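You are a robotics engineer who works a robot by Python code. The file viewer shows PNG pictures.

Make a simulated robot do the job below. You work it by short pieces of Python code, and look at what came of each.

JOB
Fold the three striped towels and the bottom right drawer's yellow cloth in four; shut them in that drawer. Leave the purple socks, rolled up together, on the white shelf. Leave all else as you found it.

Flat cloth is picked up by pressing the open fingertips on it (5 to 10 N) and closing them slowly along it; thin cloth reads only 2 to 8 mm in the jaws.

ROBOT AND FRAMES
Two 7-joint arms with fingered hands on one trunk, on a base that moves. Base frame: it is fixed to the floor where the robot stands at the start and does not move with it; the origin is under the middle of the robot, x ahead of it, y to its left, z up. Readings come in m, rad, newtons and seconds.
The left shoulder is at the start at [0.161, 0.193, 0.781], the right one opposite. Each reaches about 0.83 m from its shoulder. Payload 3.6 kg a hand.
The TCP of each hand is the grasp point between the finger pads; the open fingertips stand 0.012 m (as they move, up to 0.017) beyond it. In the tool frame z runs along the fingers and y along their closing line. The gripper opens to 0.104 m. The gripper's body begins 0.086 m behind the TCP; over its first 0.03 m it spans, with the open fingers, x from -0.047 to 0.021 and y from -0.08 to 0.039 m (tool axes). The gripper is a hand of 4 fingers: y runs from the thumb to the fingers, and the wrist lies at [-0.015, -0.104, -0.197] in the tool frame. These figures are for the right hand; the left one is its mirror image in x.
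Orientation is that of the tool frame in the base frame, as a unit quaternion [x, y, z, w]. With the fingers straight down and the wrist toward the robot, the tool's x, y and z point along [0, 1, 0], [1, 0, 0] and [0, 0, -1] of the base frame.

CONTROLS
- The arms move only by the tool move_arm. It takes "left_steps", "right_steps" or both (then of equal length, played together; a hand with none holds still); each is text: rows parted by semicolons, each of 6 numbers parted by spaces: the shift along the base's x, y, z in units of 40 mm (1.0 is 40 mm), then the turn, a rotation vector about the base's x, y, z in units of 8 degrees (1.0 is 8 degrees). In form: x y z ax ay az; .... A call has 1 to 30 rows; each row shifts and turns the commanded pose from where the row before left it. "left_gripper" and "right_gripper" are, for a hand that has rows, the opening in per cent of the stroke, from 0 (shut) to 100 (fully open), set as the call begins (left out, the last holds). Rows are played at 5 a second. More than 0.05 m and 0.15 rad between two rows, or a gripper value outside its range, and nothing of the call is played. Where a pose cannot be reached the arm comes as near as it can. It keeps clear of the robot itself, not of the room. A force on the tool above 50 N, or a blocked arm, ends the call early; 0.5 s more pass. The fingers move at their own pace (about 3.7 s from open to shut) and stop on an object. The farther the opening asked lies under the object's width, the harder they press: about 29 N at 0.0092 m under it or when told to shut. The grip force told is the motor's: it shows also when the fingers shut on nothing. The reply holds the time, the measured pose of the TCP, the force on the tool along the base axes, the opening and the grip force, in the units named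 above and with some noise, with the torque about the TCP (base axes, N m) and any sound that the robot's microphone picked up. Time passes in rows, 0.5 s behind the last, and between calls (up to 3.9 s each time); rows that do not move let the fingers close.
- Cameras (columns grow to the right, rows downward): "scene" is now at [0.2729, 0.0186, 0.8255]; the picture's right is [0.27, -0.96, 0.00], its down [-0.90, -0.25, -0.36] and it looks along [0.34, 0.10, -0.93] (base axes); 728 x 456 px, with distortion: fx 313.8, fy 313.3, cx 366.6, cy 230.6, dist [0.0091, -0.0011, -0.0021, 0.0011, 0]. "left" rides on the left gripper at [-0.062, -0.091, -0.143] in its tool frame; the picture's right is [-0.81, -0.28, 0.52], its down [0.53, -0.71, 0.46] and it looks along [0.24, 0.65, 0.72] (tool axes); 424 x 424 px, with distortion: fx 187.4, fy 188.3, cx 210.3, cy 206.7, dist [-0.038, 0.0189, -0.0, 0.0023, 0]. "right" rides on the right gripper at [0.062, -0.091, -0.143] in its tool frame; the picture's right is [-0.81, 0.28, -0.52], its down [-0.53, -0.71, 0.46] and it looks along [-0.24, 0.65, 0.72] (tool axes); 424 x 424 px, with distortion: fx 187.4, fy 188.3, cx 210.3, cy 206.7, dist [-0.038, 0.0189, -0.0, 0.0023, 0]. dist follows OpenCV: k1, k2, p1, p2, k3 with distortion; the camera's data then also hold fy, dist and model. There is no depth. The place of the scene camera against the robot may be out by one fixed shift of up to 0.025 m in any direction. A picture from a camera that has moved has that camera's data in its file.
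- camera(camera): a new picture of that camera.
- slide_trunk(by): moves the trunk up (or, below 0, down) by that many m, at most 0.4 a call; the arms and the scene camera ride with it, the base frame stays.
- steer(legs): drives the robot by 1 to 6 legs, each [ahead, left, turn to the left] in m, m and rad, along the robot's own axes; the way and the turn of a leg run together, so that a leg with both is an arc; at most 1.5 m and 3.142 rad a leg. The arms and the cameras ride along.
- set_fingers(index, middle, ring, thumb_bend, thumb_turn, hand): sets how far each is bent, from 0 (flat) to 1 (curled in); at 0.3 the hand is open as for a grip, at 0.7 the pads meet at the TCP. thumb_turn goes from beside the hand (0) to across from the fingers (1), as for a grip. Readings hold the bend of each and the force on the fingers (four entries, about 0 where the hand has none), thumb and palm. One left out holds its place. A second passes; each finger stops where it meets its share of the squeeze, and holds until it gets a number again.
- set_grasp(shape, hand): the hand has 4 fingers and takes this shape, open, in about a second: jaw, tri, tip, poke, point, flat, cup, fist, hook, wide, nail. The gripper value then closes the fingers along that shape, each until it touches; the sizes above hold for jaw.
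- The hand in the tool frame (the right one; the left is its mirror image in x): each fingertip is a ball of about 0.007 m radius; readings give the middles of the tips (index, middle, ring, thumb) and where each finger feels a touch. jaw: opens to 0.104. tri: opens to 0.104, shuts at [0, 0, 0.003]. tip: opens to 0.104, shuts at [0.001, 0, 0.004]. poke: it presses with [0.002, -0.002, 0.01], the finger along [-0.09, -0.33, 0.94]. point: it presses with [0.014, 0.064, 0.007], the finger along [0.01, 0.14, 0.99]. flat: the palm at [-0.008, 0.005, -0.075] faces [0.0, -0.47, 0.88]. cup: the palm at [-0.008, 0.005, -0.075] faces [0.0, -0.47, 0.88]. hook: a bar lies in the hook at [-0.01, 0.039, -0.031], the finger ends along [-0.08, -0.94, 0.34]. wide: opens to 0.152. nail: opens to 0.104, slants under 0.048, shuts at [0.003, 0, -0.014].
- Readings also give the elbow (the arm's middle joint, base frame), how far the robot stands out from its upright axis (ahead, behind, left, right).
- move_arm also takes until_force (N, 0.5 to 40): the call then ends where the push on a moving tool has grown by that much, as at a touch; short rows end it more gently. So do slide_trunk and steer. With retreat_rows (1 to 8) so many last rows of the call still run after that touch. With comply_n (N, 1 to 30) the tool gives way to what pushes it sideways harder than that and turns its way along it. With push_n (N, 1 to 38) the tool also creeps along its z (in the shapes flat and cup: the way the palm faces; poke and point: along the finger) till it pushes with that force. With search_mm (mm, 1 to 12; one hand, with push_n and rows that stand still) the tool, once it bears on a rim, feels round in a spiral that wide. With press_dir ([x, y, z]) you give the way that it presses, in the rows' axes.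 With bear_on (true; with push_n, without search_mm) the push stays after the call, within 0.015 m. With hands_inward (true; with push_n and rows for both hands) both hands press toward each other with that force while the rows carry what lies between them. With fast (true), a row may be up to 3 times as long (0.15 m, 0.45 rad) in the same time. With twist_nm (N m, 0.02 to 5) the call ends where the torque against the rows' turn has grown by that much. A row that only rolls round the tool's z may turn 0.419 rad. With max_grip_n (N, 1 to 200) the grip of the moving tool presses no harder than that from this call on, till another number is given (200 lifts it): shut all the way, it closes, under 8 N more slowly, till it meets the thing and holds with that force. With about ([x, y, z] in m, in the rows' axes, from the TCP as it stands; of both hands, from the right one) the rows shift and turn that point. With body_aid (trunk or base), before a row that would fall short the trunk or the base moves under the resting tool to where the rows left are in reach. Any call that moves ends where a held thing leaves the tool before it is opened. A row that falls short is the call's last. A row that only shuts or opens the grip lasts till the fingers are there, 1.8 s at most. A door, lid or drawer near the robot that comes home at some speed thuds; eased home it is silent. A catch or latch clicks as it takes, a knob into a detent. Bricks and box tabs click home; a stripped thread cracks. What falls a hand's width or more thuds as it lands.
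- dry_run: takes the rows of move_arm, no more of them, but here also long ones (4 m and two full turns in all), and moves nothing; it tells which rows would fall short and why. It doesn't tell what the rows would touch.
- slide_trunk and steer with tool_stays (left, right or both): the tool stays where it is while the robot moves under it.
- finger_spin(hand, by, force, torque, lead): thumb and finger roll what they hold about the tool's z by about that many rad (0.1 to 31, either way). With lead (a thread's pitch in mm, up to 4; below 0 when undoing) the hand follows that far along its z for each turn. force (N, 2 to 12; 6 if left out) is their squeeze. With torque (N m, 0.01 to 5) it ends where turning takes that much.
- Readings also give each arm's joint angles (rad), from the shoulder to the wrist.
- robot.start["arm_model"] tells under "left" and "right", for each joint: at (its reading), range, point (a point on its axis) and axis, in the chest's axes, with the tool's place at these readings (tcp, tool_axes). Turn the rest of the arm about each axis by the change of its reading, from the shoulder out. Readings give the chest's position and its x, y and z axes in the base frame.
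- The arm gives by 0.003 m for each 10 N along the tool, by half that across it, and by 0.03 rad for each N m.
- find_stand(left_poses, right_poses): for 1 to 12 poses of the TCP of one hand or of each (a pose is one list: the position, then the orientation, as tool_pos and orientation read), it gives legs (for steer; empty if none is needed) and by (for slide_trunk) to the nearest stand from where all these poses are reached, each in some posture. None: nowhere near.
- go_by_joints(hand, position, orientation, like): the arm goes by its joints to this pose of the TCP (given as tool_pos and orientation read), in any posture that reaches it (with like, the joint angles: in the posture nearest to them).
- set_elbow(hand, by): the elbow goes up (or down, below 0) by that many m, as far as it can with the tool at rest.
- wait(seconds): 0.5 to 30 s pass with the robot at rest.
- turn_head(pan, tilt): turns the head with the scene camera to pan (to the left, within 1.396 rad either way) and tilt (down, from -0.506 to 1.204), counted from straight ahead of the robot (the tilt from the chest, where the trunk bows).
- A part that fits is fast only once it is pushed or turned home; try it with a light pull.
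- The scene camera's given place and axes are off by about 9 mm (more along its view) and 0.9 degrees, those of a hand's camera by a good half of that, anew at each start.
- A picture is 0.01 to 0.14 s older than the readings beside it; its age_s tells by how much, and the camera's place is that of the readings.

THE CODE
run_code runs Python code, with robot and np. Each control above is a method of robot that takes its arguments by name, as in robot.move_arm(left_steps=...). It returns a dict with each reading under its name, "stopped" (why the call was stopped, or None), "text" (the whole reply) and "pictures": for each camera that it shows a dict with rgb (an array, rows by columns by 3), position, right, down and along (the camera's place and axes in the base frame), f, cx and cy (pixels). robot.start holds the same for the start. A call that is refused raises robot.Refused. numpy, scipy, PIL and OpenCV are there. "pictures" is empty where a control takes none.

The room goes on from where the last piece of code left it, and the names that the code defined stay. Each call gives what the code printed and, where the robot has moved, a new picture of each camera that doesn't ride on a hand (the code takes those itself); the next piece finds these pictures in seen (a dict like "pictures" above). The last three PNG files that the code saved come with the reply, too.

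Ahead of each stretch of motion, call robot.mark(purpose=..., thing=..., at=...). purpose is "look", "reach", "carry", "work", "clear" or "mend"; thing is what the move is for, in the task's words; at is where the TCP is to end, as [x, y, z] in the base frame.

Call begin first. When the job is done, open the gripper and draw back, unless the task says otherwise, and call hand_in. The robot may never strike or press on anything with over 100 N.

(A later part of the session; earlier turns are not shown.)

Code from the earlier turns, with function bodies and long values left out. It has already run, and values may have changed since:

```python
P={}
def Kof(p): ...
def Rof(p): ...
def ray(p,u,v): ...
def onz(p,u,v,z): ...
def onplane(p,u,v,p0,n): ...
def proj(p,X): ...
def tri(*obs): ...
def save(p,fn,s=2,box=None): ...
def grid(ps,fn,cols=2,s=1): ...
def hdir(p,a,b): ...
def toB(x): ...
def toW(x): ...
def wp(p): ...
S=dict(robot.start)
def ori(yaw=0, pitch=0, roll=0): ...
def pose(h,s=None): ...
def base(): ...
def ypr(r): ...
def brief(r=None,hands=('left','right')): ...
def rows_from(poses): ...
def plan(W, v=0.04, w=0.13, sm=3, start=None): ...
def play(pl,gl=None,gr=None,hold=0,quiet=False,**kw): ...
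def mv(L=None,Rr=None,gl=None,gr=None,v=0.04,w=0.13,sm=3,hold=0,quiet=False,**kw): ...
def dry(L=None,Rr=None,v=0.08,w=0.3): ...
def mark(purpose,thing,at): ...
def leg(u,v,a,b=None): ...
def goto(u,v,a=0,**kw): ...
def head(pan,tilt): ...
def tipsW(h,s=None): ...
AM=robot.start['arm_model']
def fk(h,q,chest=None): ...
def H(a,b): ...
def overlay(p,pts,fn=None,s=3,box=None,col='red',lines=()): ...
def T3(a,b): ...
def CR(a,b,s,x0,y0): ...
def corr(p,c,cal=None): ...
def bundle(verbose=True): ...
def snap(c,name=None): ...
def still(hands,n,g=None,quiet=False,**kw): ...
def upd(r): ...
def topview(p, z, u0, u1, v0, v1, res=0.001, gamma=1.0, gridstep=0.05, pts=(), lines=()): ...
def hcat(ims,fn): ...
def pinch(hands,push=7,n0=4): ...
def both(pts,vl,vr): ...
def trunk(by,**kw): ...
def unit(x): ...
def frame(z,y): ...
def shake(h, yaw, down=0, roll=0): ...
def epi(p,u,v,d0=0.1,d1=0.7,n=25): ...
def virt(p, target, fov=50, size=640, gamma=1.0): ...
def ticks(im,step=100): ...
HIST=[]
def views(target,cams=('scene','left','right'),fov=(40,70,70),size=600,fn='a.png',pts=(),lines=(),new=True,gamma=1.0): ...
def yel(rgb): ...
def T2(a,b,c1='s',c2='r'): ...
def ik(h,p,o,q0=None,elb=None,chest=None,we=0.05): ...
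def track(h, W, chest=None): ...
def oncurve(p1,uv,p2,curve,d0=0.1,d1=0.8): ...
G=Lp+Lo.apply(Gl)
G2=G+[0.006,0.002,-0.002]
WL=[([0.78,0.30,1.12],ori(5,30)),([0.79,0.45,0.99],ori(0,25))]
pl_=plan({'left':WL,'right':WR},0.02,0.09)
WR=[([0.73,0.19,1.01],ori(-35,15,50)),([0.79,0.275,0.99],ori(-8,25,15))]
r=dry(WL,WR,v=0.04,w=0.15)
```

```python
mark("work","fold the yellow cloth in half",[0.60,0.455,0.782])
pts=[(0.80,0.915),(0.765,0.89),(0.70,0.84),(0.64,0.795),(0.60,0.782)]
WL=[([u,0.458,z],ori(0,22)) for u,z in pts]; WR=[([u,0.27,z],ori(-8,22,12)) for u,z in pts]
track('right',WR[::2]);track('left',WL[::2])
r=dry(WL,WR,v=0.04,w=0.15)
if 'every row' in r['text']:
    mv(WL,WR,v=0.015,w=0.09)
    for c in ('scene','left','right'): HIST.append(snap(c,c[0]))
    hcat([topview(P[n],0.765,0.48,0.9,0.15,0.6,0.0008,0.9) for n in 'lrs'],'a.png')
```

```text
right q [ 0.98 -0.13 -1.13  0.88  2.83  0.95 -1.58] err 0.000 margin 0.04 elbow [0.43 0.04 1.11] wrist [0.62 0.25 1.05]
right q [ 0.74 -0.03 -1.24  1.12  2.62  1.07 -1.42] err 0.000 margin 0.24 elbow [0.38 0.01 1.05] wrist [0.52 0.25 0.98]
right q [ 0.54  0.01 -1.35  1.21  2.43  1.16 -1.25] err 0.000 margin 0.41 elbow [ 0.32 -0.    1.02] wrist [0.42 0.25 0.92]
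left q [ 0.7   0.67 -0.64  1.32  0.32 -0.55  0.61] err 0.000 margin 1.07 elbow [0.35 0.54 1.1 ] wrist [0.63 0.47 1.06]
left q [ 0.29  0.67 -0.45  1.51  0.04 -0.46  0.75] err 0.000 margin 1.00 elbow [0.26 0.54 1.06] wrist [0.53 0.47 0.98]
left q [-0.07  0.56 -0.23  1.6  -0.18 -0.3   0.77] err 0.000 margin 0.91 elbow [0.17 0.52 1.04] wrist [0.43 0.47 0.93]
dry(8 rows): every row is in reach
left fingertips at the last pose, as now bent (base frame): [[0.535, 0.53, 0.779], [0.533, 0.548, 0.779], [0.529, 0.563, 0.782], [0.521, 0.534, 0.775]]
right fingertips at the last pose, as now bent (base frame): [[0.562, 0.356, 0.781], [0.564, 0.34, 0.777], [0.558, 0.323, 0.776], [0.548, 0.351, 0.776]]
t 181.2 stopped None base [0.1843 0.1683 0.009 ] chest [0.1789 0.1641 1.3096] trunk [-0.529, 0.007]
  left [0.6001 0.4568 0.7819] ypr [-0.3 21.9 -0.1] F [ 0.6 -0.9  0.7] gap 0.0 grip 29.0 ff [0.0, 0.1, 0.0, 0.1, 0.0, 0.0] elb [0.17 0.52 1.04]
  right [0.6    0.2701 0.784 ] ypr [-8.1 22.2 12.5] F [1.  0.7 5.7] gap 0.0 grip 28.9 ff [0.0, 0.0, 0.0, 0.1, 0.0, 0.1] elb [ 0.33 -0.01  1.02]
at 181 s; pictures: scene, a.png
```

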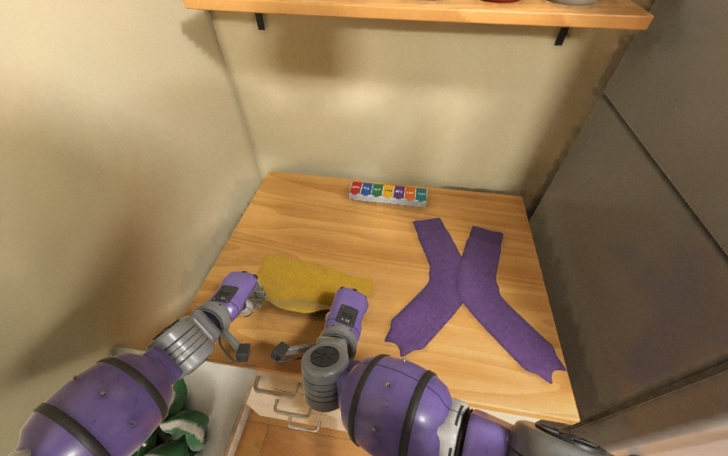

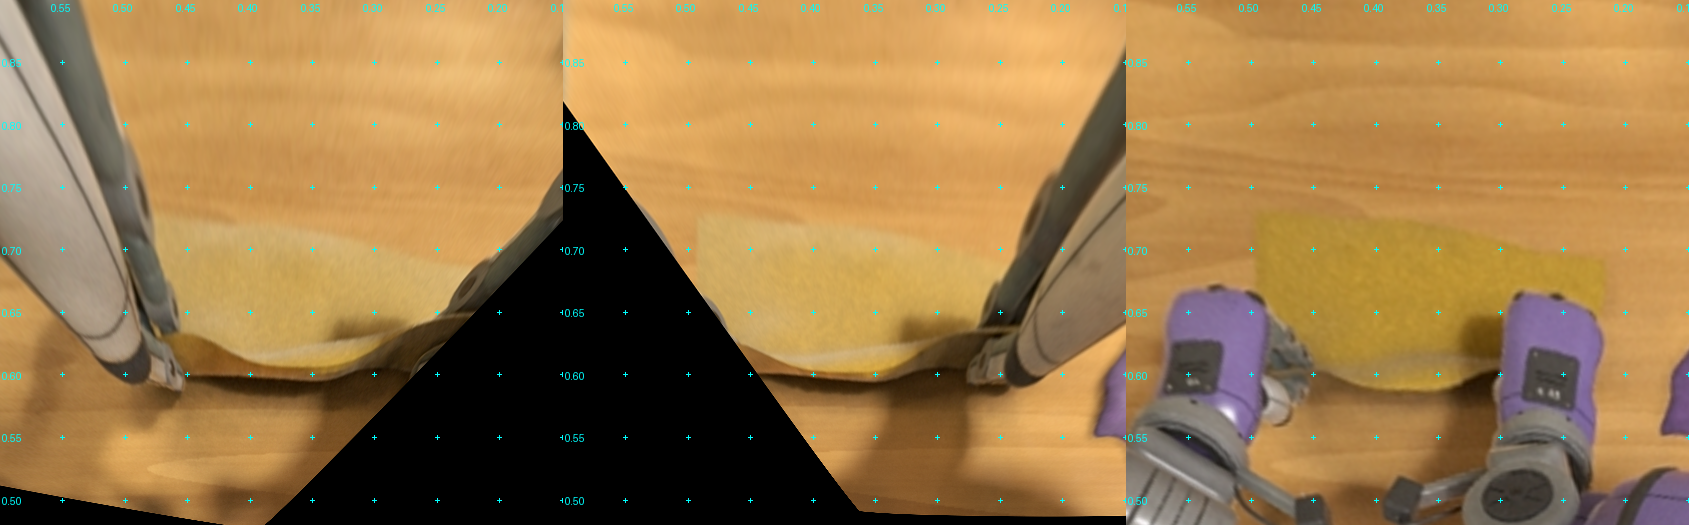

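```python
mark("clear","the yellow cloth",[0.55,0.46,0.86])
mv(L=[([0.598,0.458,0.790],None)],Rr=[([0.598,0.27,0.792],None)],gl=35,gr=35,hold=4,sm=1,quiet=True)
WL=[([0.555,0.46,0.797],None),([0.54,0.47,0.87],None)];WR=[([0.555,0.268,0.799],None),([0.53,0.14,0.87],ori(-5,22,8))]
r=dry(WL,WR,v=0.04,w=0.15)
mv(WL,WR,v=[0.012,0.03])
def tops(z=0.768,box=(0.48,0.9,0.15,0.6),res=0.0008,cams='lrs',fn='a.png',new=True,**kw):
    if new:
        for c in ('scene','left','right'):
            if c[0] in cams: HIST.append(snap(c,c[0]))
    hcat([topview(P[n],z,*box,res,**kw) for n in cams],fn)
tops()
```

```text
dry(5 rows): every row is in reach
left fingertips at the last pose, as now bent (base frame): [[0.497, 0.537, 0.876], [0.494, 0.554, 0.875], [0.491, 0.571, 0.879], [0.448, 0.536, 0.857]]
right fingertips at the last pose, as now bent (base frame): [[0.53, 0.218, 0.876], [0.532, 0.201, 0.874], [0.531, 0.184, 0.876], [0.482, 0.212, 0.857]]
t 185.0 stopped None base [0.1843 0.1683 0.009 ] chest [0.1791 0.1643 1.3095] trunk [-0.529, 0.007]
  left [0.5394 0.4702 0.8694] ypr [-0.2 21.8 -0.1] F [ 0.4 -0.3  0.1] gap 0.0374 grip 0.0 ff [0.0, 0.0, 0.1, 0.1, 0.0, 0.0] elb [0.11 0.57 1.1 ]
  right [0.5301 0.1399 0.8695] ypr [-4.9 22.   7.9] F [-0.2  0.2  1.5] gap 0.0377 grip 0.0 ff [0.0, 0.0, 0.0, 0.0, 0.2, 0.0] elb [ 0.3  -0.16  1.04]
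at 185 s; pictures: scene, a.png
```

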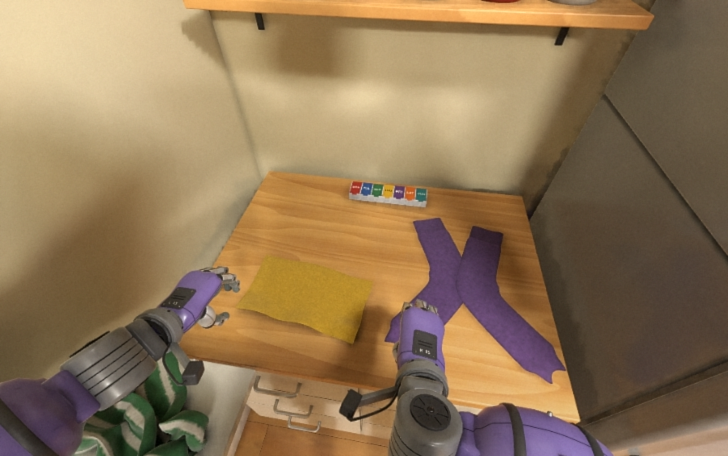

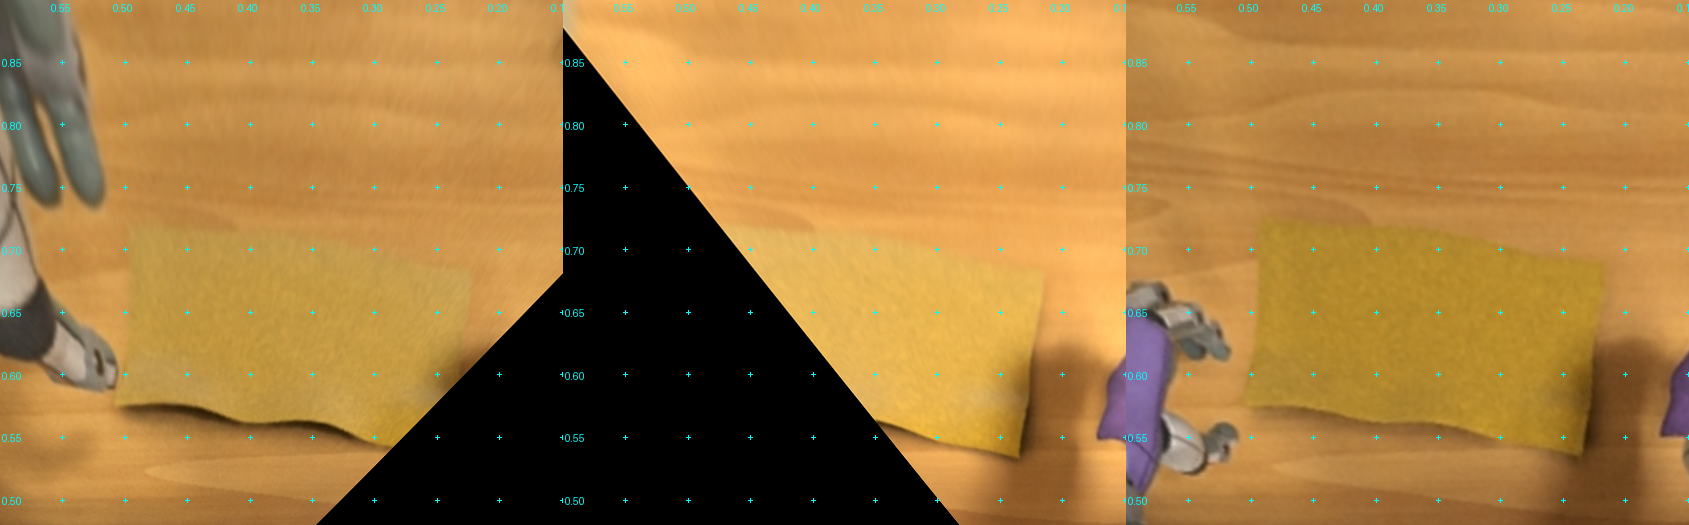

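```python
def jac_track(h,poses,q=None,chest=None):
    rg=np.array(AM[h]['range']); q=np.array(S[h+'_joint angles'] if q is None else q,float); out=[]
    for p,o in poses:
        for it in range(12):
            a,b,pts=fk(h,q,chest); e=np.r_[p-a,0.2*(o*b.inv()).as_rotvec()]
            if np.linalg.norm(e)<3e-4: break
            J=np.zeros((6,7))
            for j in range(7):
                dq=q.copy();dq[j]+=1e-4; a2,b2,_=fk(h,dq,chest); J[:,j]=np.r_[a2-a,0.2*(b2*b.inv()).as_rotvec()]/1e-4
            dq=J.T@np.linalg.solve(J@J.T+1e-5*np.eye(6),e)
            sat=((q+dq)<rg[:,0])|((q+dq)>rg[:,1])
            if sat.any():
                J[:,sat]=0; dq=J.T@np.linalg.solve(J@J.T+1e-5*np.eye(6),e)
            q=np.clip(q+dq*min(1,0.3/max(1e-9,np.abs(dq).max())),rg[:,0],rg[:,1])
        out.append((q.copy(),np.linalg.norm(e),pts))
    return out
def check(pl,verbose=True):
    ok=True
    for h,ps in pl.items():
        T=jac_track(h,ps[1:]); Q=np.array([t[0] for t in T]); E=np.array([t[2][3] for t in T]); Wr=np.array([t[2][5] for t in T]); rg=np.array(AM[h]['range'])
        mg=np.minimum(Q-rg[:,0],rg[:,1]-Q).min(0); err=max(t[1] for t in T)
        dh=np.min(np.sqrt((E[:,0]-0.378)**2+(E[:,1]+0.276)**2+np.maximum(0,E[:,2]-1.05)**2))
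        bad=[]
        if E[:,1].max()>0.60 or Wr[:,1].max()>0.61: bad.append('WALL')
        if dh<0.10: bad.append('FRIDGE')
        if err>0.01: bad.append('REACH')
        if verbose or bad: print(' ',h,'q_end',np.round(Q[-1],2),'min|q6| %.2f'%np.abs(Q[:,5]).min(),'margin j%d %.2f'%(mg.argmin()+1,mg.min()),'elb_end',np.round(E[-1],2),'elb vmax %.2f'%E[:,1].max(),'zmin %.2f'%E[:,2].min(),'fridge %.2f'%dh,'err %.3f'%err,bad)
        if 'WALL' in bad or 'FRIDGE' in bad: ok=False
    return ok
def dryp(pl):
    n=len(next(iter(pl.values())))-1; st=max(1,int(np.ceil(n/30)))
    idx=list(range(0,n,st))+[n]
    r=robot.dry_run(**{h+'_steps':'; '.join(rows_from([p[i] for i in idx])) for h,p in pl.items()})
    good='every row' in r['text']
    if not good: print('DRY:',' | '.join(l for l in r['text'].split('\n') if 'fingertips at' not in l))
    return good
def go(L=None,Rr=None,gl=None,gr=None,v=0.035,w=0.12,sm=3,hold=0,test=False,force=False,**kw):
    W={}
    if L is not None: W['left']=L
    if Rr is not None: W['right']=Rr
    pl=plan(W,v,w,sm); a=check(pl); b=dryp(pl)
    if test: print('test',a,b); return a and b
    if not (a and b) and not force: raise RuntimeError('not played')
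    return play(pl,gl,gr,hold,**kw)
ZC=0.765
go(L=[([0.63,0.363,0.83],ori(-97,0)),([0.63,0.363,0.792],None)],test=True)
```

```text
left q_end [ 1.46  0.45 -2.51  0.87  0.02  0.84  0.93] min|q6| 0.01 margin j3 0.02 elb_end [0.47 0.48 1.21] elb vmax 0.64 zmin 1.10 fridge 0.78 err 0.000 ['WALL']
test False True
at 185 s; pictures: scene
```

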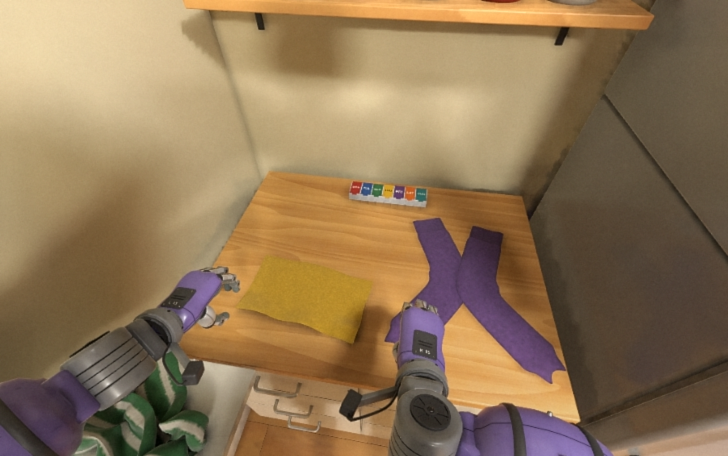

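```python
def postures(h,p,o,chest=None,show=False):
    p=np.array(p,float); rg=np.array(AM[h]['range']); s=1 if h=='left' else -1
    q0=np.array(S[h+'_joint angles']); sh=fk(h,q0,chest)[2][1]
    wr=p+o.apply([0.015*s,-0.104,-0.197]); d=np.linalg.norm(wr-sh); n=(wr-sh)/d
    a=(0.313**2-0.289**2+d*d)/(2*d); rr=np.sqrt(max(1e-4,0.313**2-a*a))
    dn=unit(np.array([0,0,-1.])+n*n[2]); out_=np.cross(n,dn); out_*=np.sign(out_[1]*s)
    res=[]
    for ang in (-15,0,15,30,45,60,80):
        e=sh+a*n+rr*(np.cos(np.radians(ang))*dn+np.sin(np.radians(ang))*out_)
        seen_=[]
        for w0 in ([0,-1,0],[1.3,-1,-1],[-1.3,-1,1],[1.5,1,0],[-1.5,1,0]):
            q,err,pts=ik(h,p,o,np.r_[0.5,0.3,-0.5,1.5,w0],e,chest,0.1)
            if err<0.004 and np.linalg.norm(pts[3]-e)<0.04 and all(np.abs(q-x).max()>0.3 for x in seen_):
                seen_.append(q); res.append((ang,q,np.min(np.minimum(q-rg[:,0],rg[:,1]-q)),pts[3]))
    if show:
        for ang,q,m,e in res: print('  ',ang,np.round(q,2),'m %.2f'%m,np.round(e,2))
    return res
def jpath(h,q1,q0=None):
    q0=np.array(S[h+'_joint angles'] if q0 is None else q0); T=[fk(h,q0+(q1-q0)*t) for t in np.linspace(0,1,11)]
    X=np.array([t[0] for t in T]);E=np.array([t[2][3] for t in T])
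    print('  tcp path',np.round(X[::2],2).tolist(),'elb v',E[:,1].min().round(2),E[:,1].max().round(2),'elb zmin',E[:,2].min().round(2))
res=postures('left',[0.63,0.363,0.83],ori(-97,0),show=True); print(S['left_joint angles'])
```

```text
-15 [ 0.71 -0.01  0.42  1.05  0.36 -1.86 -1.97] m 0.15 [0.39 0.37 1.06]
   -15 [ 0.71 -0.01  0.42  1.05 -2.78  1.86  1.17] m 0.08 [0.39 0.37 1.06]
   0 [ 0.68  0.11  0.2   1.05  0.62 -1.79 -1.85] m 0.22 [0.38 0.4  1.05]
   0 [ 0.68  0.11  0.2   1.05 -2.53  1.79  1.29] m 0.22 [0.38 0.4  1.05]
   15 [ 0.67  0.24 -0.03  1.05  0.86 -1.7  -1.75] m 0.31 [0.37 0.43 1.06]
   15 [ 0.67  0.24 -0.03  1.05 -2.28  1.7   1.39] m 0.31 [0.37 0.43 1.06]
   30 [ 0.68  0.36 -0.27  1.05  1.09 -1.59 -1.67] m 0.42 [0.37 0.46 1.07]
   30 [ 0.69  0.36 -0.27  1.05 -2.05  1.59  1.47] m 0.42 [0.37 0.46 1.07]
   45 [ 0.74  0.48 -0.52  1.05  1.31 -1.46 -1.62] m 0.55 [0.37 0.49 1.08]
   45 [ 0.74  0.48 -0.52  1.05 -1.83  1.46  1.52] m 0.55 [0.37 0.49 1.08]
   60 [ 0.83  0.58 -0.79  1.05  1.53 -1.33 -1.6 ] m 0.68 [0.38 0.51 1.11]
   60 [ 0.83  0.58 -0.79  1.05 -1.61  1.33  1.54] m 0.68 [0.38 0.51 1.11]
   80 [ 1.    0.67 -1.2   1.05  1.83 -1.15 -1.62] m 0.86 [0.4  0.53 1.14]
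   80 [ 1.    0.67 -1.2   1.05 -1.31  1.15  1.52] m 0.86 [0.4  0.53 1.14]
[-0.386, 0.775, -0.075, 2.046, -0.143, -0.478, 0.901]
at 185 s; pictures: none, as the robot has not moved
```

```python
for mid in [([0.62,0.41,0.88],ori(-10,-5)),([0.62,0.39,0.88],ori(-20,-15)),([0.60,0.38,0.88],ori(0,-5))]:
    go(L=[mid,([0.63,0.363,0.83],ori(-97,0)),([0.63,0.363,0.792],None)],test=True)
jpath('left',np.array([0.71,0.42,-0.4,1.05,1.2,-1.52,-1.64]))
```

```text
left q_end [ 0.87  0.53 -0.92  0.87  1.63 -1.24 -1.73] min|q6| 0.53 margin j4 0.46 elb_end [0.39 0.5  1.11] elb vmax 0.61 zmin 1.10 fridge 0.77 err 0.000 ['WALL']
test False True
  left q_end [ 0.85  0.52 -0.87  0.87  1.58 -1.26 -1.73] min|q6| 0.52 margin j4 0.46 elb_end [0.39 0.49 1.1 ] elb vmax 0.61 zmin 1.10 fridge 0.77 err 0.000 ['WALL']
test False True
  left q_end [ 0.85  0.52 -0.87  0.87  1.58 -1.26 -1.73] min|q6| 0.55 margin j4 0.44 elb_end [0.39 0.49 1.1 ] elb vmax 0.59 zmin 1.08 fridge 0.77 err 0.000 []
test True True
  tcp path [[0.54, 0.47, 0.87], [0.55, 0.51, 0.81], [0.56, 0.51, 0.77], [0.57, 0.47, 0.76], [0.6, 0.42, 0.78], [0.63, 0.36, 0.83]] elb v 0.47 0.57 elb zmin 1.04
at 185 s; pictures: scene
```

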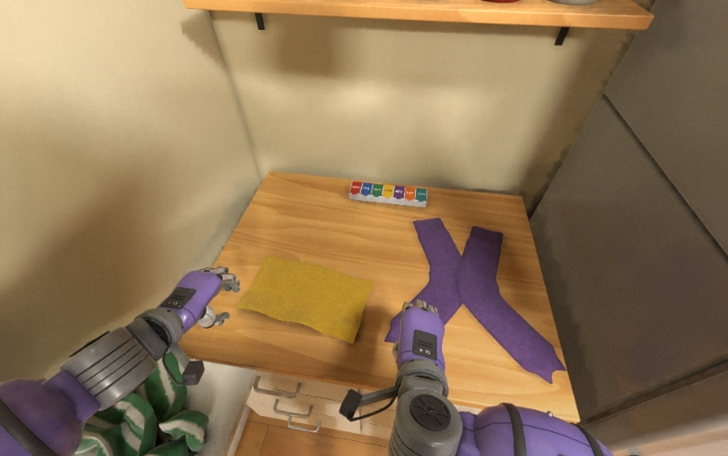

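```python
mark("reach","the yellow cloth's middle",[0.63,0.363,0.785])
go(L=[([0.60,0.38,0.88],ori(0,-5)),([0.63,0.363,0.83],ori(-97,1)),([0.63,0.363,0.792],None)],gl=88,v=[0.035,0.035,0.015])
tops(cams='ls',pts=tipsW('left'))
```

```text
left q_end [ 0.85  0.52 -0.87  0.85  1.6  -1.26 -1.75] min|q6| 0.55 margin j4 0.44 elb_end [0.39 0.49 1.1 ] elb vmax 0.59 zmin 1.08 fridge 0.77 err 0.000 []
t 190.0 stopped None base [0.1843 0.1682 0.009 ] chest [0.1792 0.1643 1.3096] trunk [-0.529, 0.007]
  left [0.6304 0.363  0.7921] ypr [-97.    1.1   0.1] F [-0.3 -0.3 -0.2] gap 0.0907 grip 0.1 ff [0.0, 0.1, 0.0, 0.1, 0.0, 0.0] elb [0.39 0.49 1.1 ]
at 190 s; pictures: scene, a.png
```

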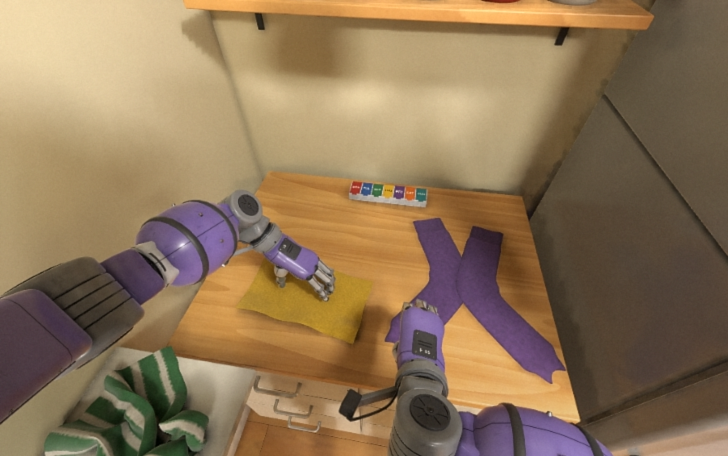

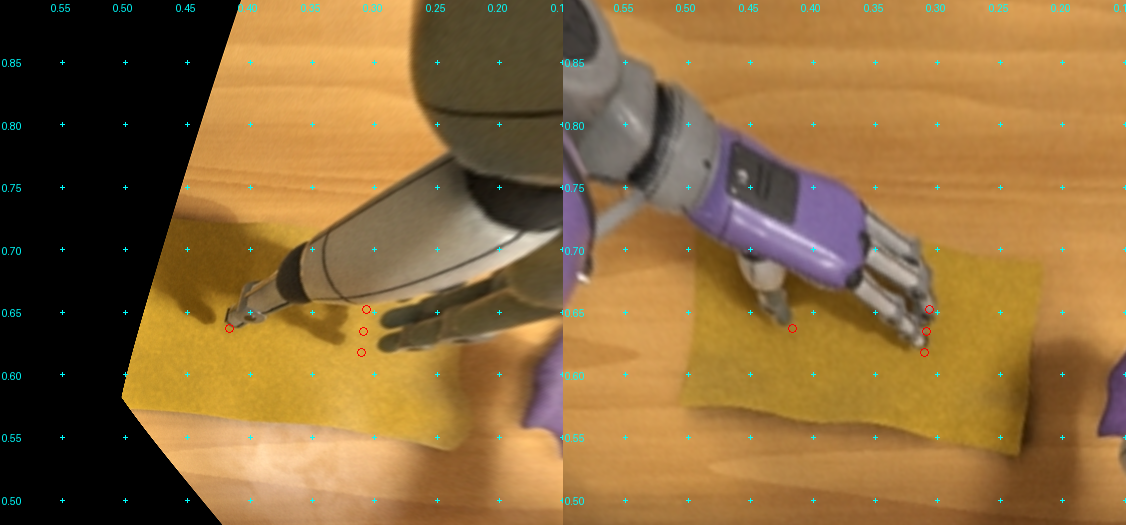

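```python
def touch(h,dz=0.03,f=3):
    W={x:[(pose(x)[0]-[0,0,dz],None)] for x in h}
    return play(plan(W,0.004,0.1,1),until_force=f,quiet=True)
mark("work","fold the yellow cloth in four",[0.63,0.363,0.93])
touch(['left']); print(pose('left')[0])
pinch(['left'],push=8)
p0,o0=pose('left')
mv(L=[(p0+[0,0,0.06],None)],v=0.01)
views([0.63,0.363,0.81],fov=(34,100,70))
```

```text
[0.6309 0.3626 0.773 ]
t 198.5 stopped None base [0.1843 0.1683 0.009 ] chest [0.1784 0.1639 1.3095] trunk [-0.529, 0.008]
  left [0.6315 0.3612 0.7739] ypr [-97.    1.1   0.3] F [-1.4 -1.2  9.5] gap 0.0 grip 29.2 ff [0.0, 0.0, 0.0, 0.1, 0.0, 0.0] elb [0.4  0.47 1.1 ]
  tipsep left [0.0149 0.0127]
t 200.5 stopped None base [0.1843 0.1682 0.009 ] chest [0.1792 0.1643 1.3095] trunk [-0.529, 0.008]
  left [0.6306 0.3629 0.8297] ypr [-97.    1.    0.2] F [-0.4  0.3 -0.5] gap 0.0 grip 28.9 ff [0.0, 0.1, 0.0, 0.0, 0.0, 0.1] elb [0.38 0.51 1.1 ]
at 201 s; pictures: scene, a.png
```

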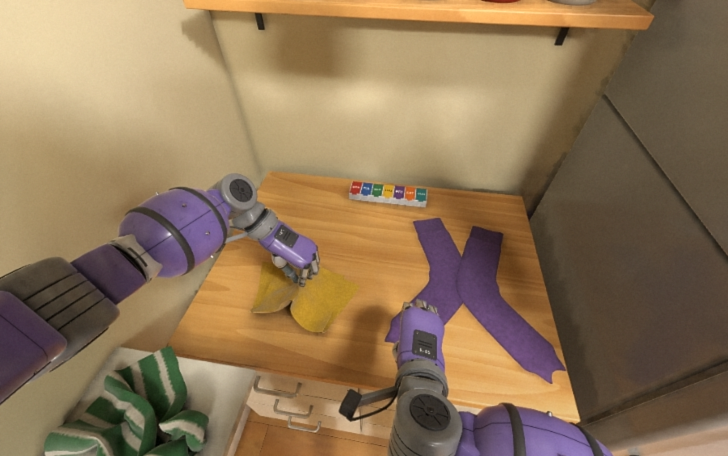

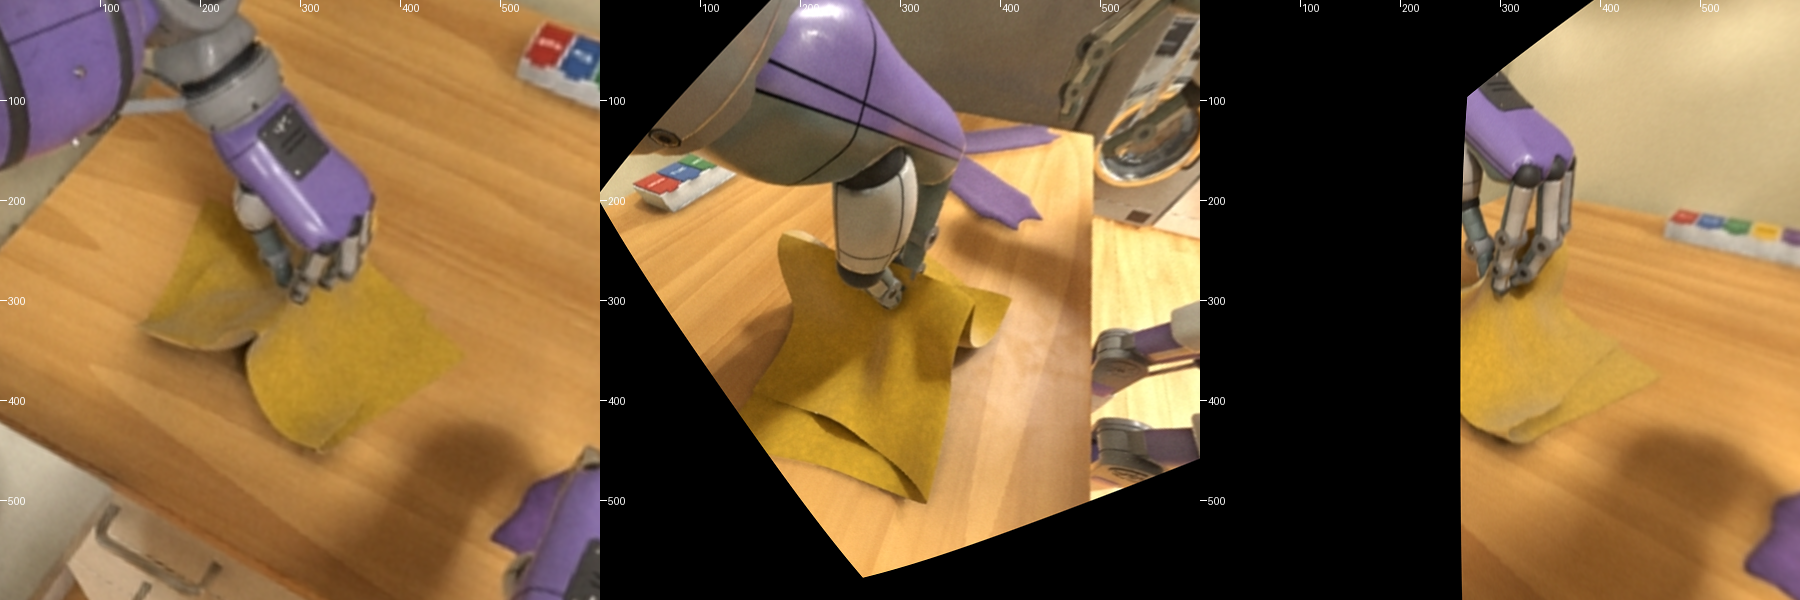

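```python
save(P['l'],'a.png',4,(100,150,424,424))
hcat([overlay(P['s'],[],None,7,(240,240,370,345)),overlay(P['r'],[],None,6,(0,170,140,300))],'b.png')
```

```text
at 201 s; pictures: a.png, b.png
```

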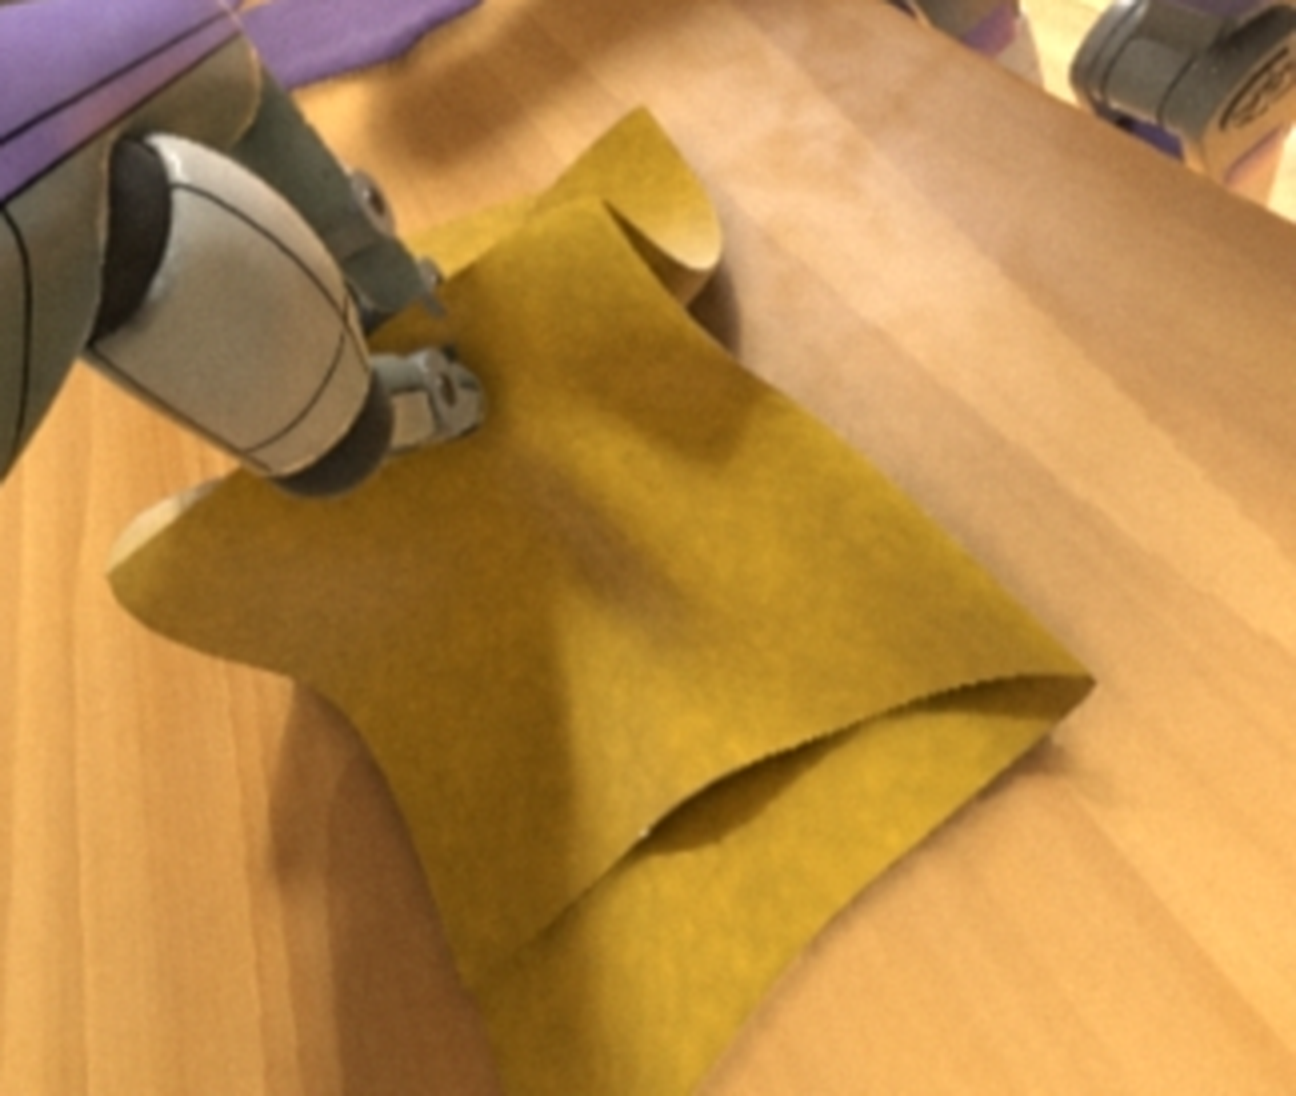

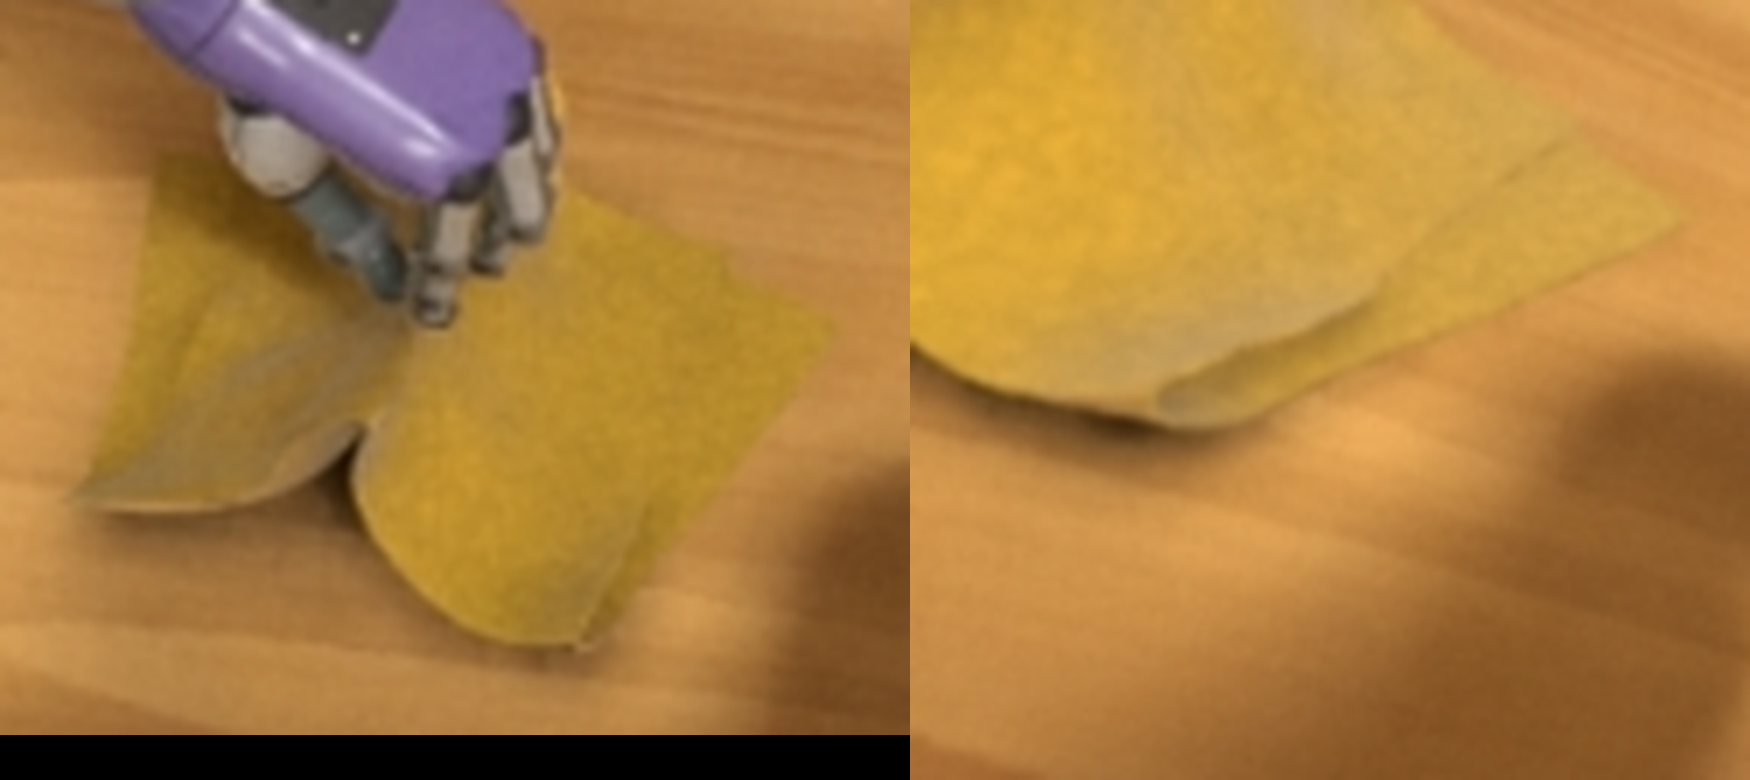

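```python
mark("mend","the yellow cloth",[0.68,0.30,1.08])
go(L=[([0.63,0.36,0.92],None),([0.68,0.30,1.08],ori(-90,5))],v=0.02,hold=3)
views([0.66,0.31,0.95],fov=(44,100,90))
```

```text
left q_end [ 1.16  0.6  -0.7   1.37  1.62 -1.56 -1.01] min|q6| 1.34 margin j6 0.44 elb_end [0.44 0.52 1.18] elb vmax 0.54 zmin 1.11 fridge 0.79 err 0.000 []
t 204.9 stopped None base [0.1843 0.1682 0.009 ] chest [0.1795 0.1642 1.3092] trunk [-0.529, 0.008]
  left [0.6798 0.299  1.0802] ypr [-90.    5.1   0.1] F [-0.5 -0.  -0.6] gap 0.0 grip 28.8 ff [0.0, 0.0, 0.0, 0.0, 0.0, 0.1] elb [0.44 0.52 1.18]
at 205 s; pictures: scene, a.png
```

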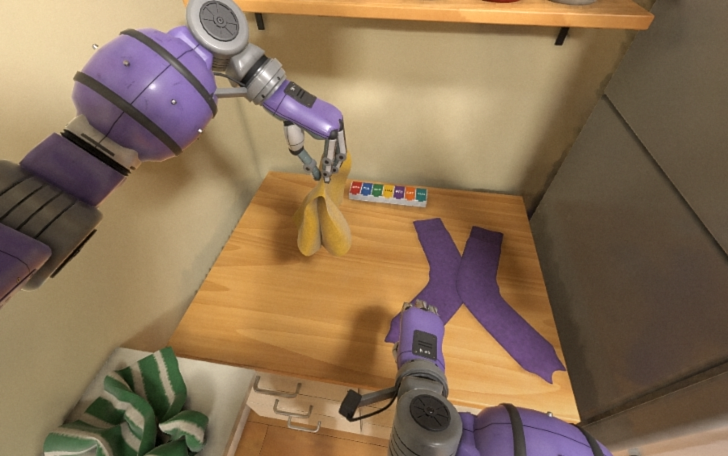

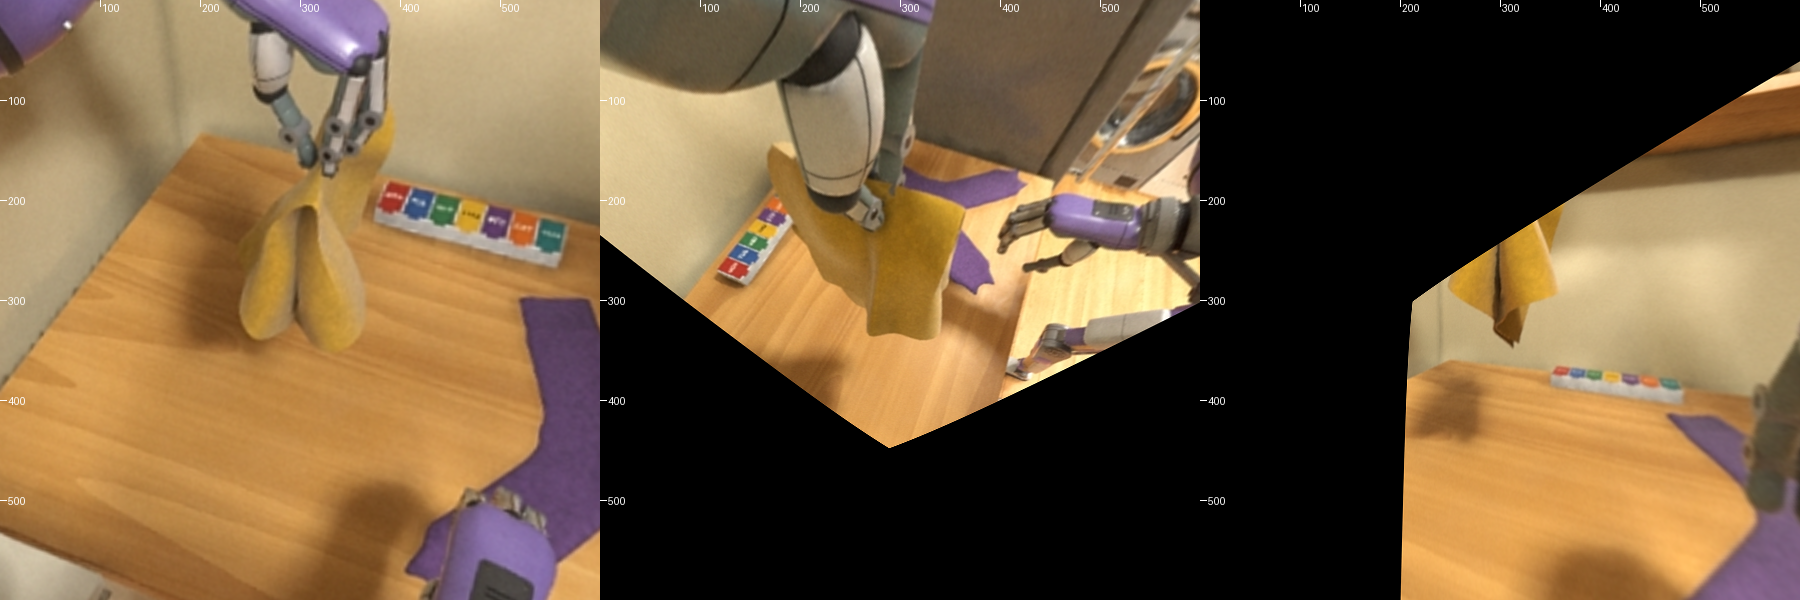

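```python
views([0.68,0.30,0.98],fov=(26,70,34),size=640,new=False)
print(epi(P['r'],*proj(P['r'],[0.7,0.3,0.95])[0],0.3,0.4,2)); save(P['r'],'b.png',6,(0,0,150,150))
```

```text
[[0.6823 0.2944 0.9513]
 [0.7775 0.3244 0.9443]]
at 205 s; pictures: a.png, b.png
```

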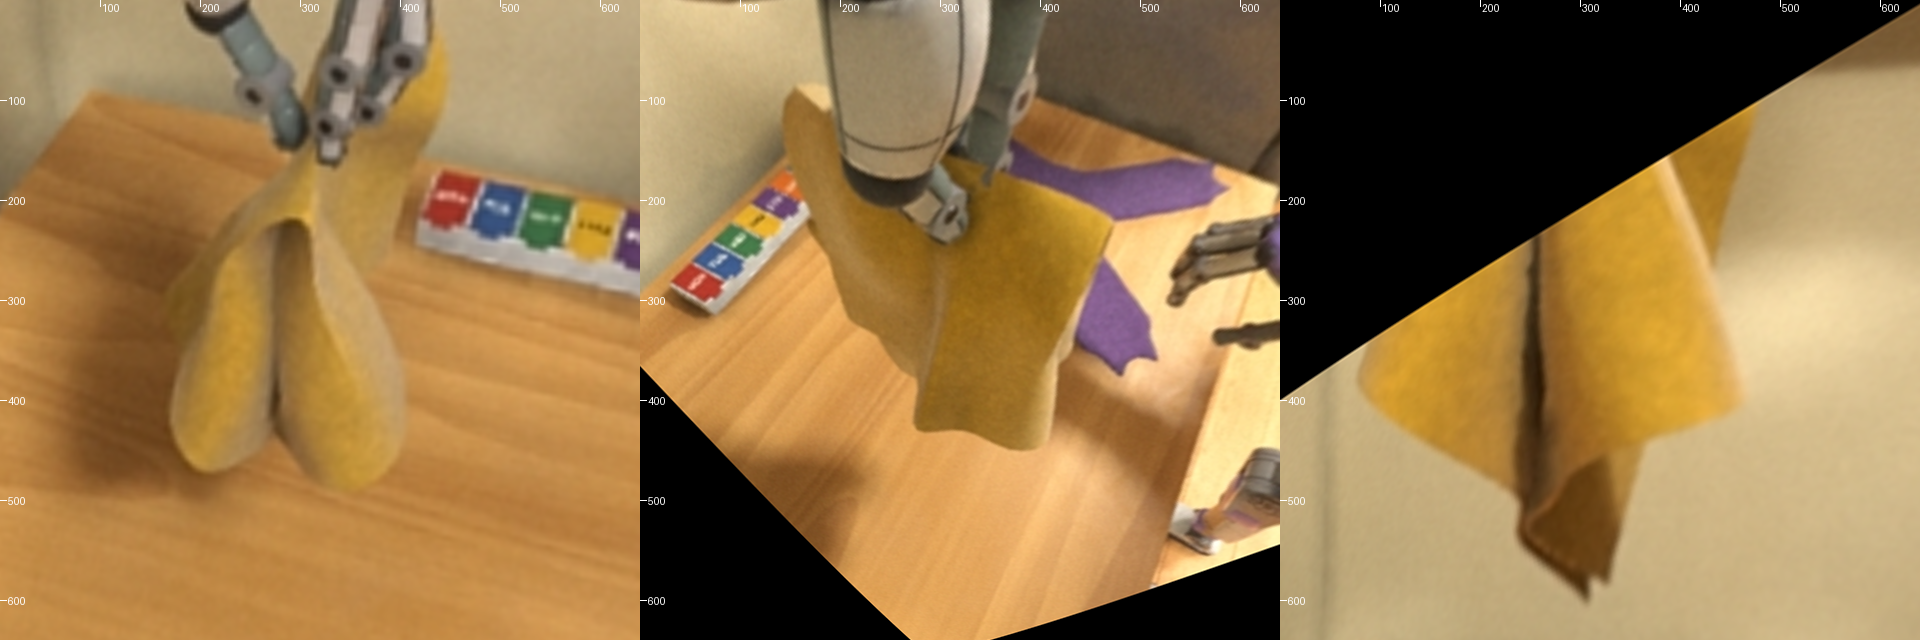

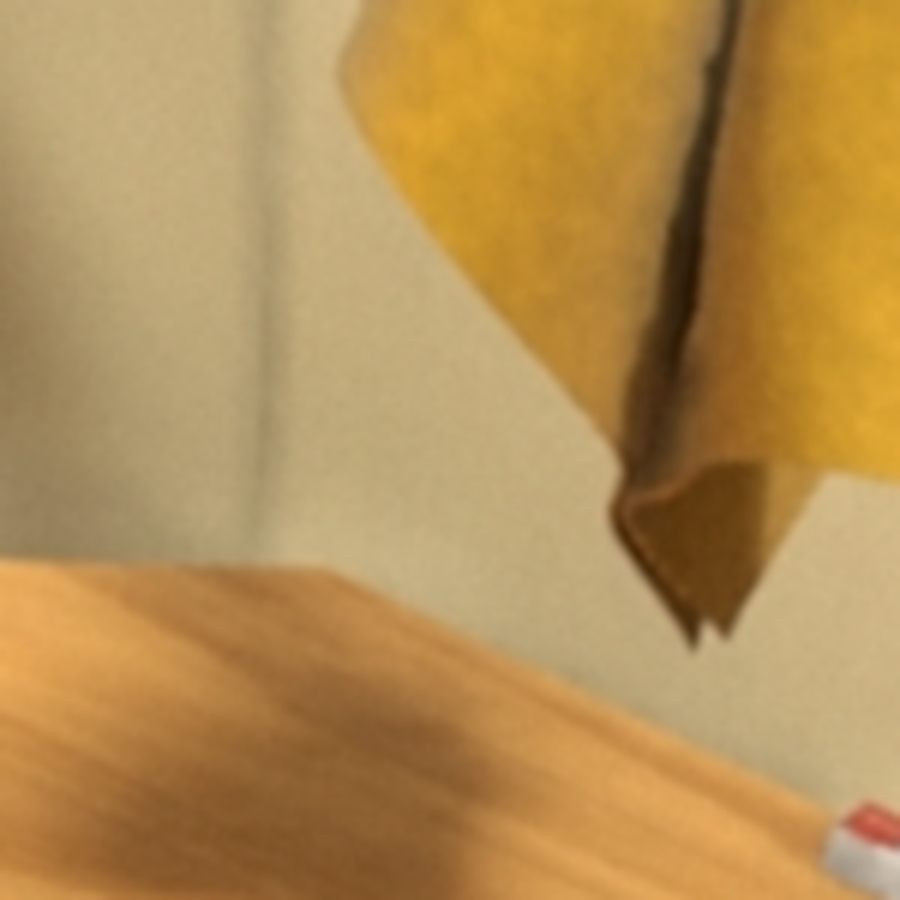

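```python
mark("work","fold the yellow cloth in four",[0.72,0.37,0.99])
go(L=[([0.70,0.34,1.04],ori(-55,5,-25)),([0.72,0.37,0.99],ori(-15,0,-52))],v=0.02,w=0.08,hold=3)
views([0.72,0.37,0.92],fov=(28,80,40),size=640)
```

```text
left q_end [ 0.81  0.67 -0.47  1.08  1.79 -1.12 -0.17] min|q6| 1.12 margin j6 0.45 elb_end [0.37 0.54 1.12] elb vmax 0.54 zmin 1.12 fridge 0.81 err 0.000 []
t 210.5 stopped None base [0.1843 0.1682 0.009 ] chest [0.1793 0.1642 1.3094] trunk [-0.529, 0.008]
  left [0.7195 0.3709 0.9892] ypr [-15.1  -0.1 -51.9] F [-1.9 -1.2 -2.1] gap 0.0 grip 29.1 ff [0.0, 0.0, 0.0, 0.0, 0.0, 0.0] elb [0.37 0.54 1.12]
at 211 s; pictures: scene, a.png
```

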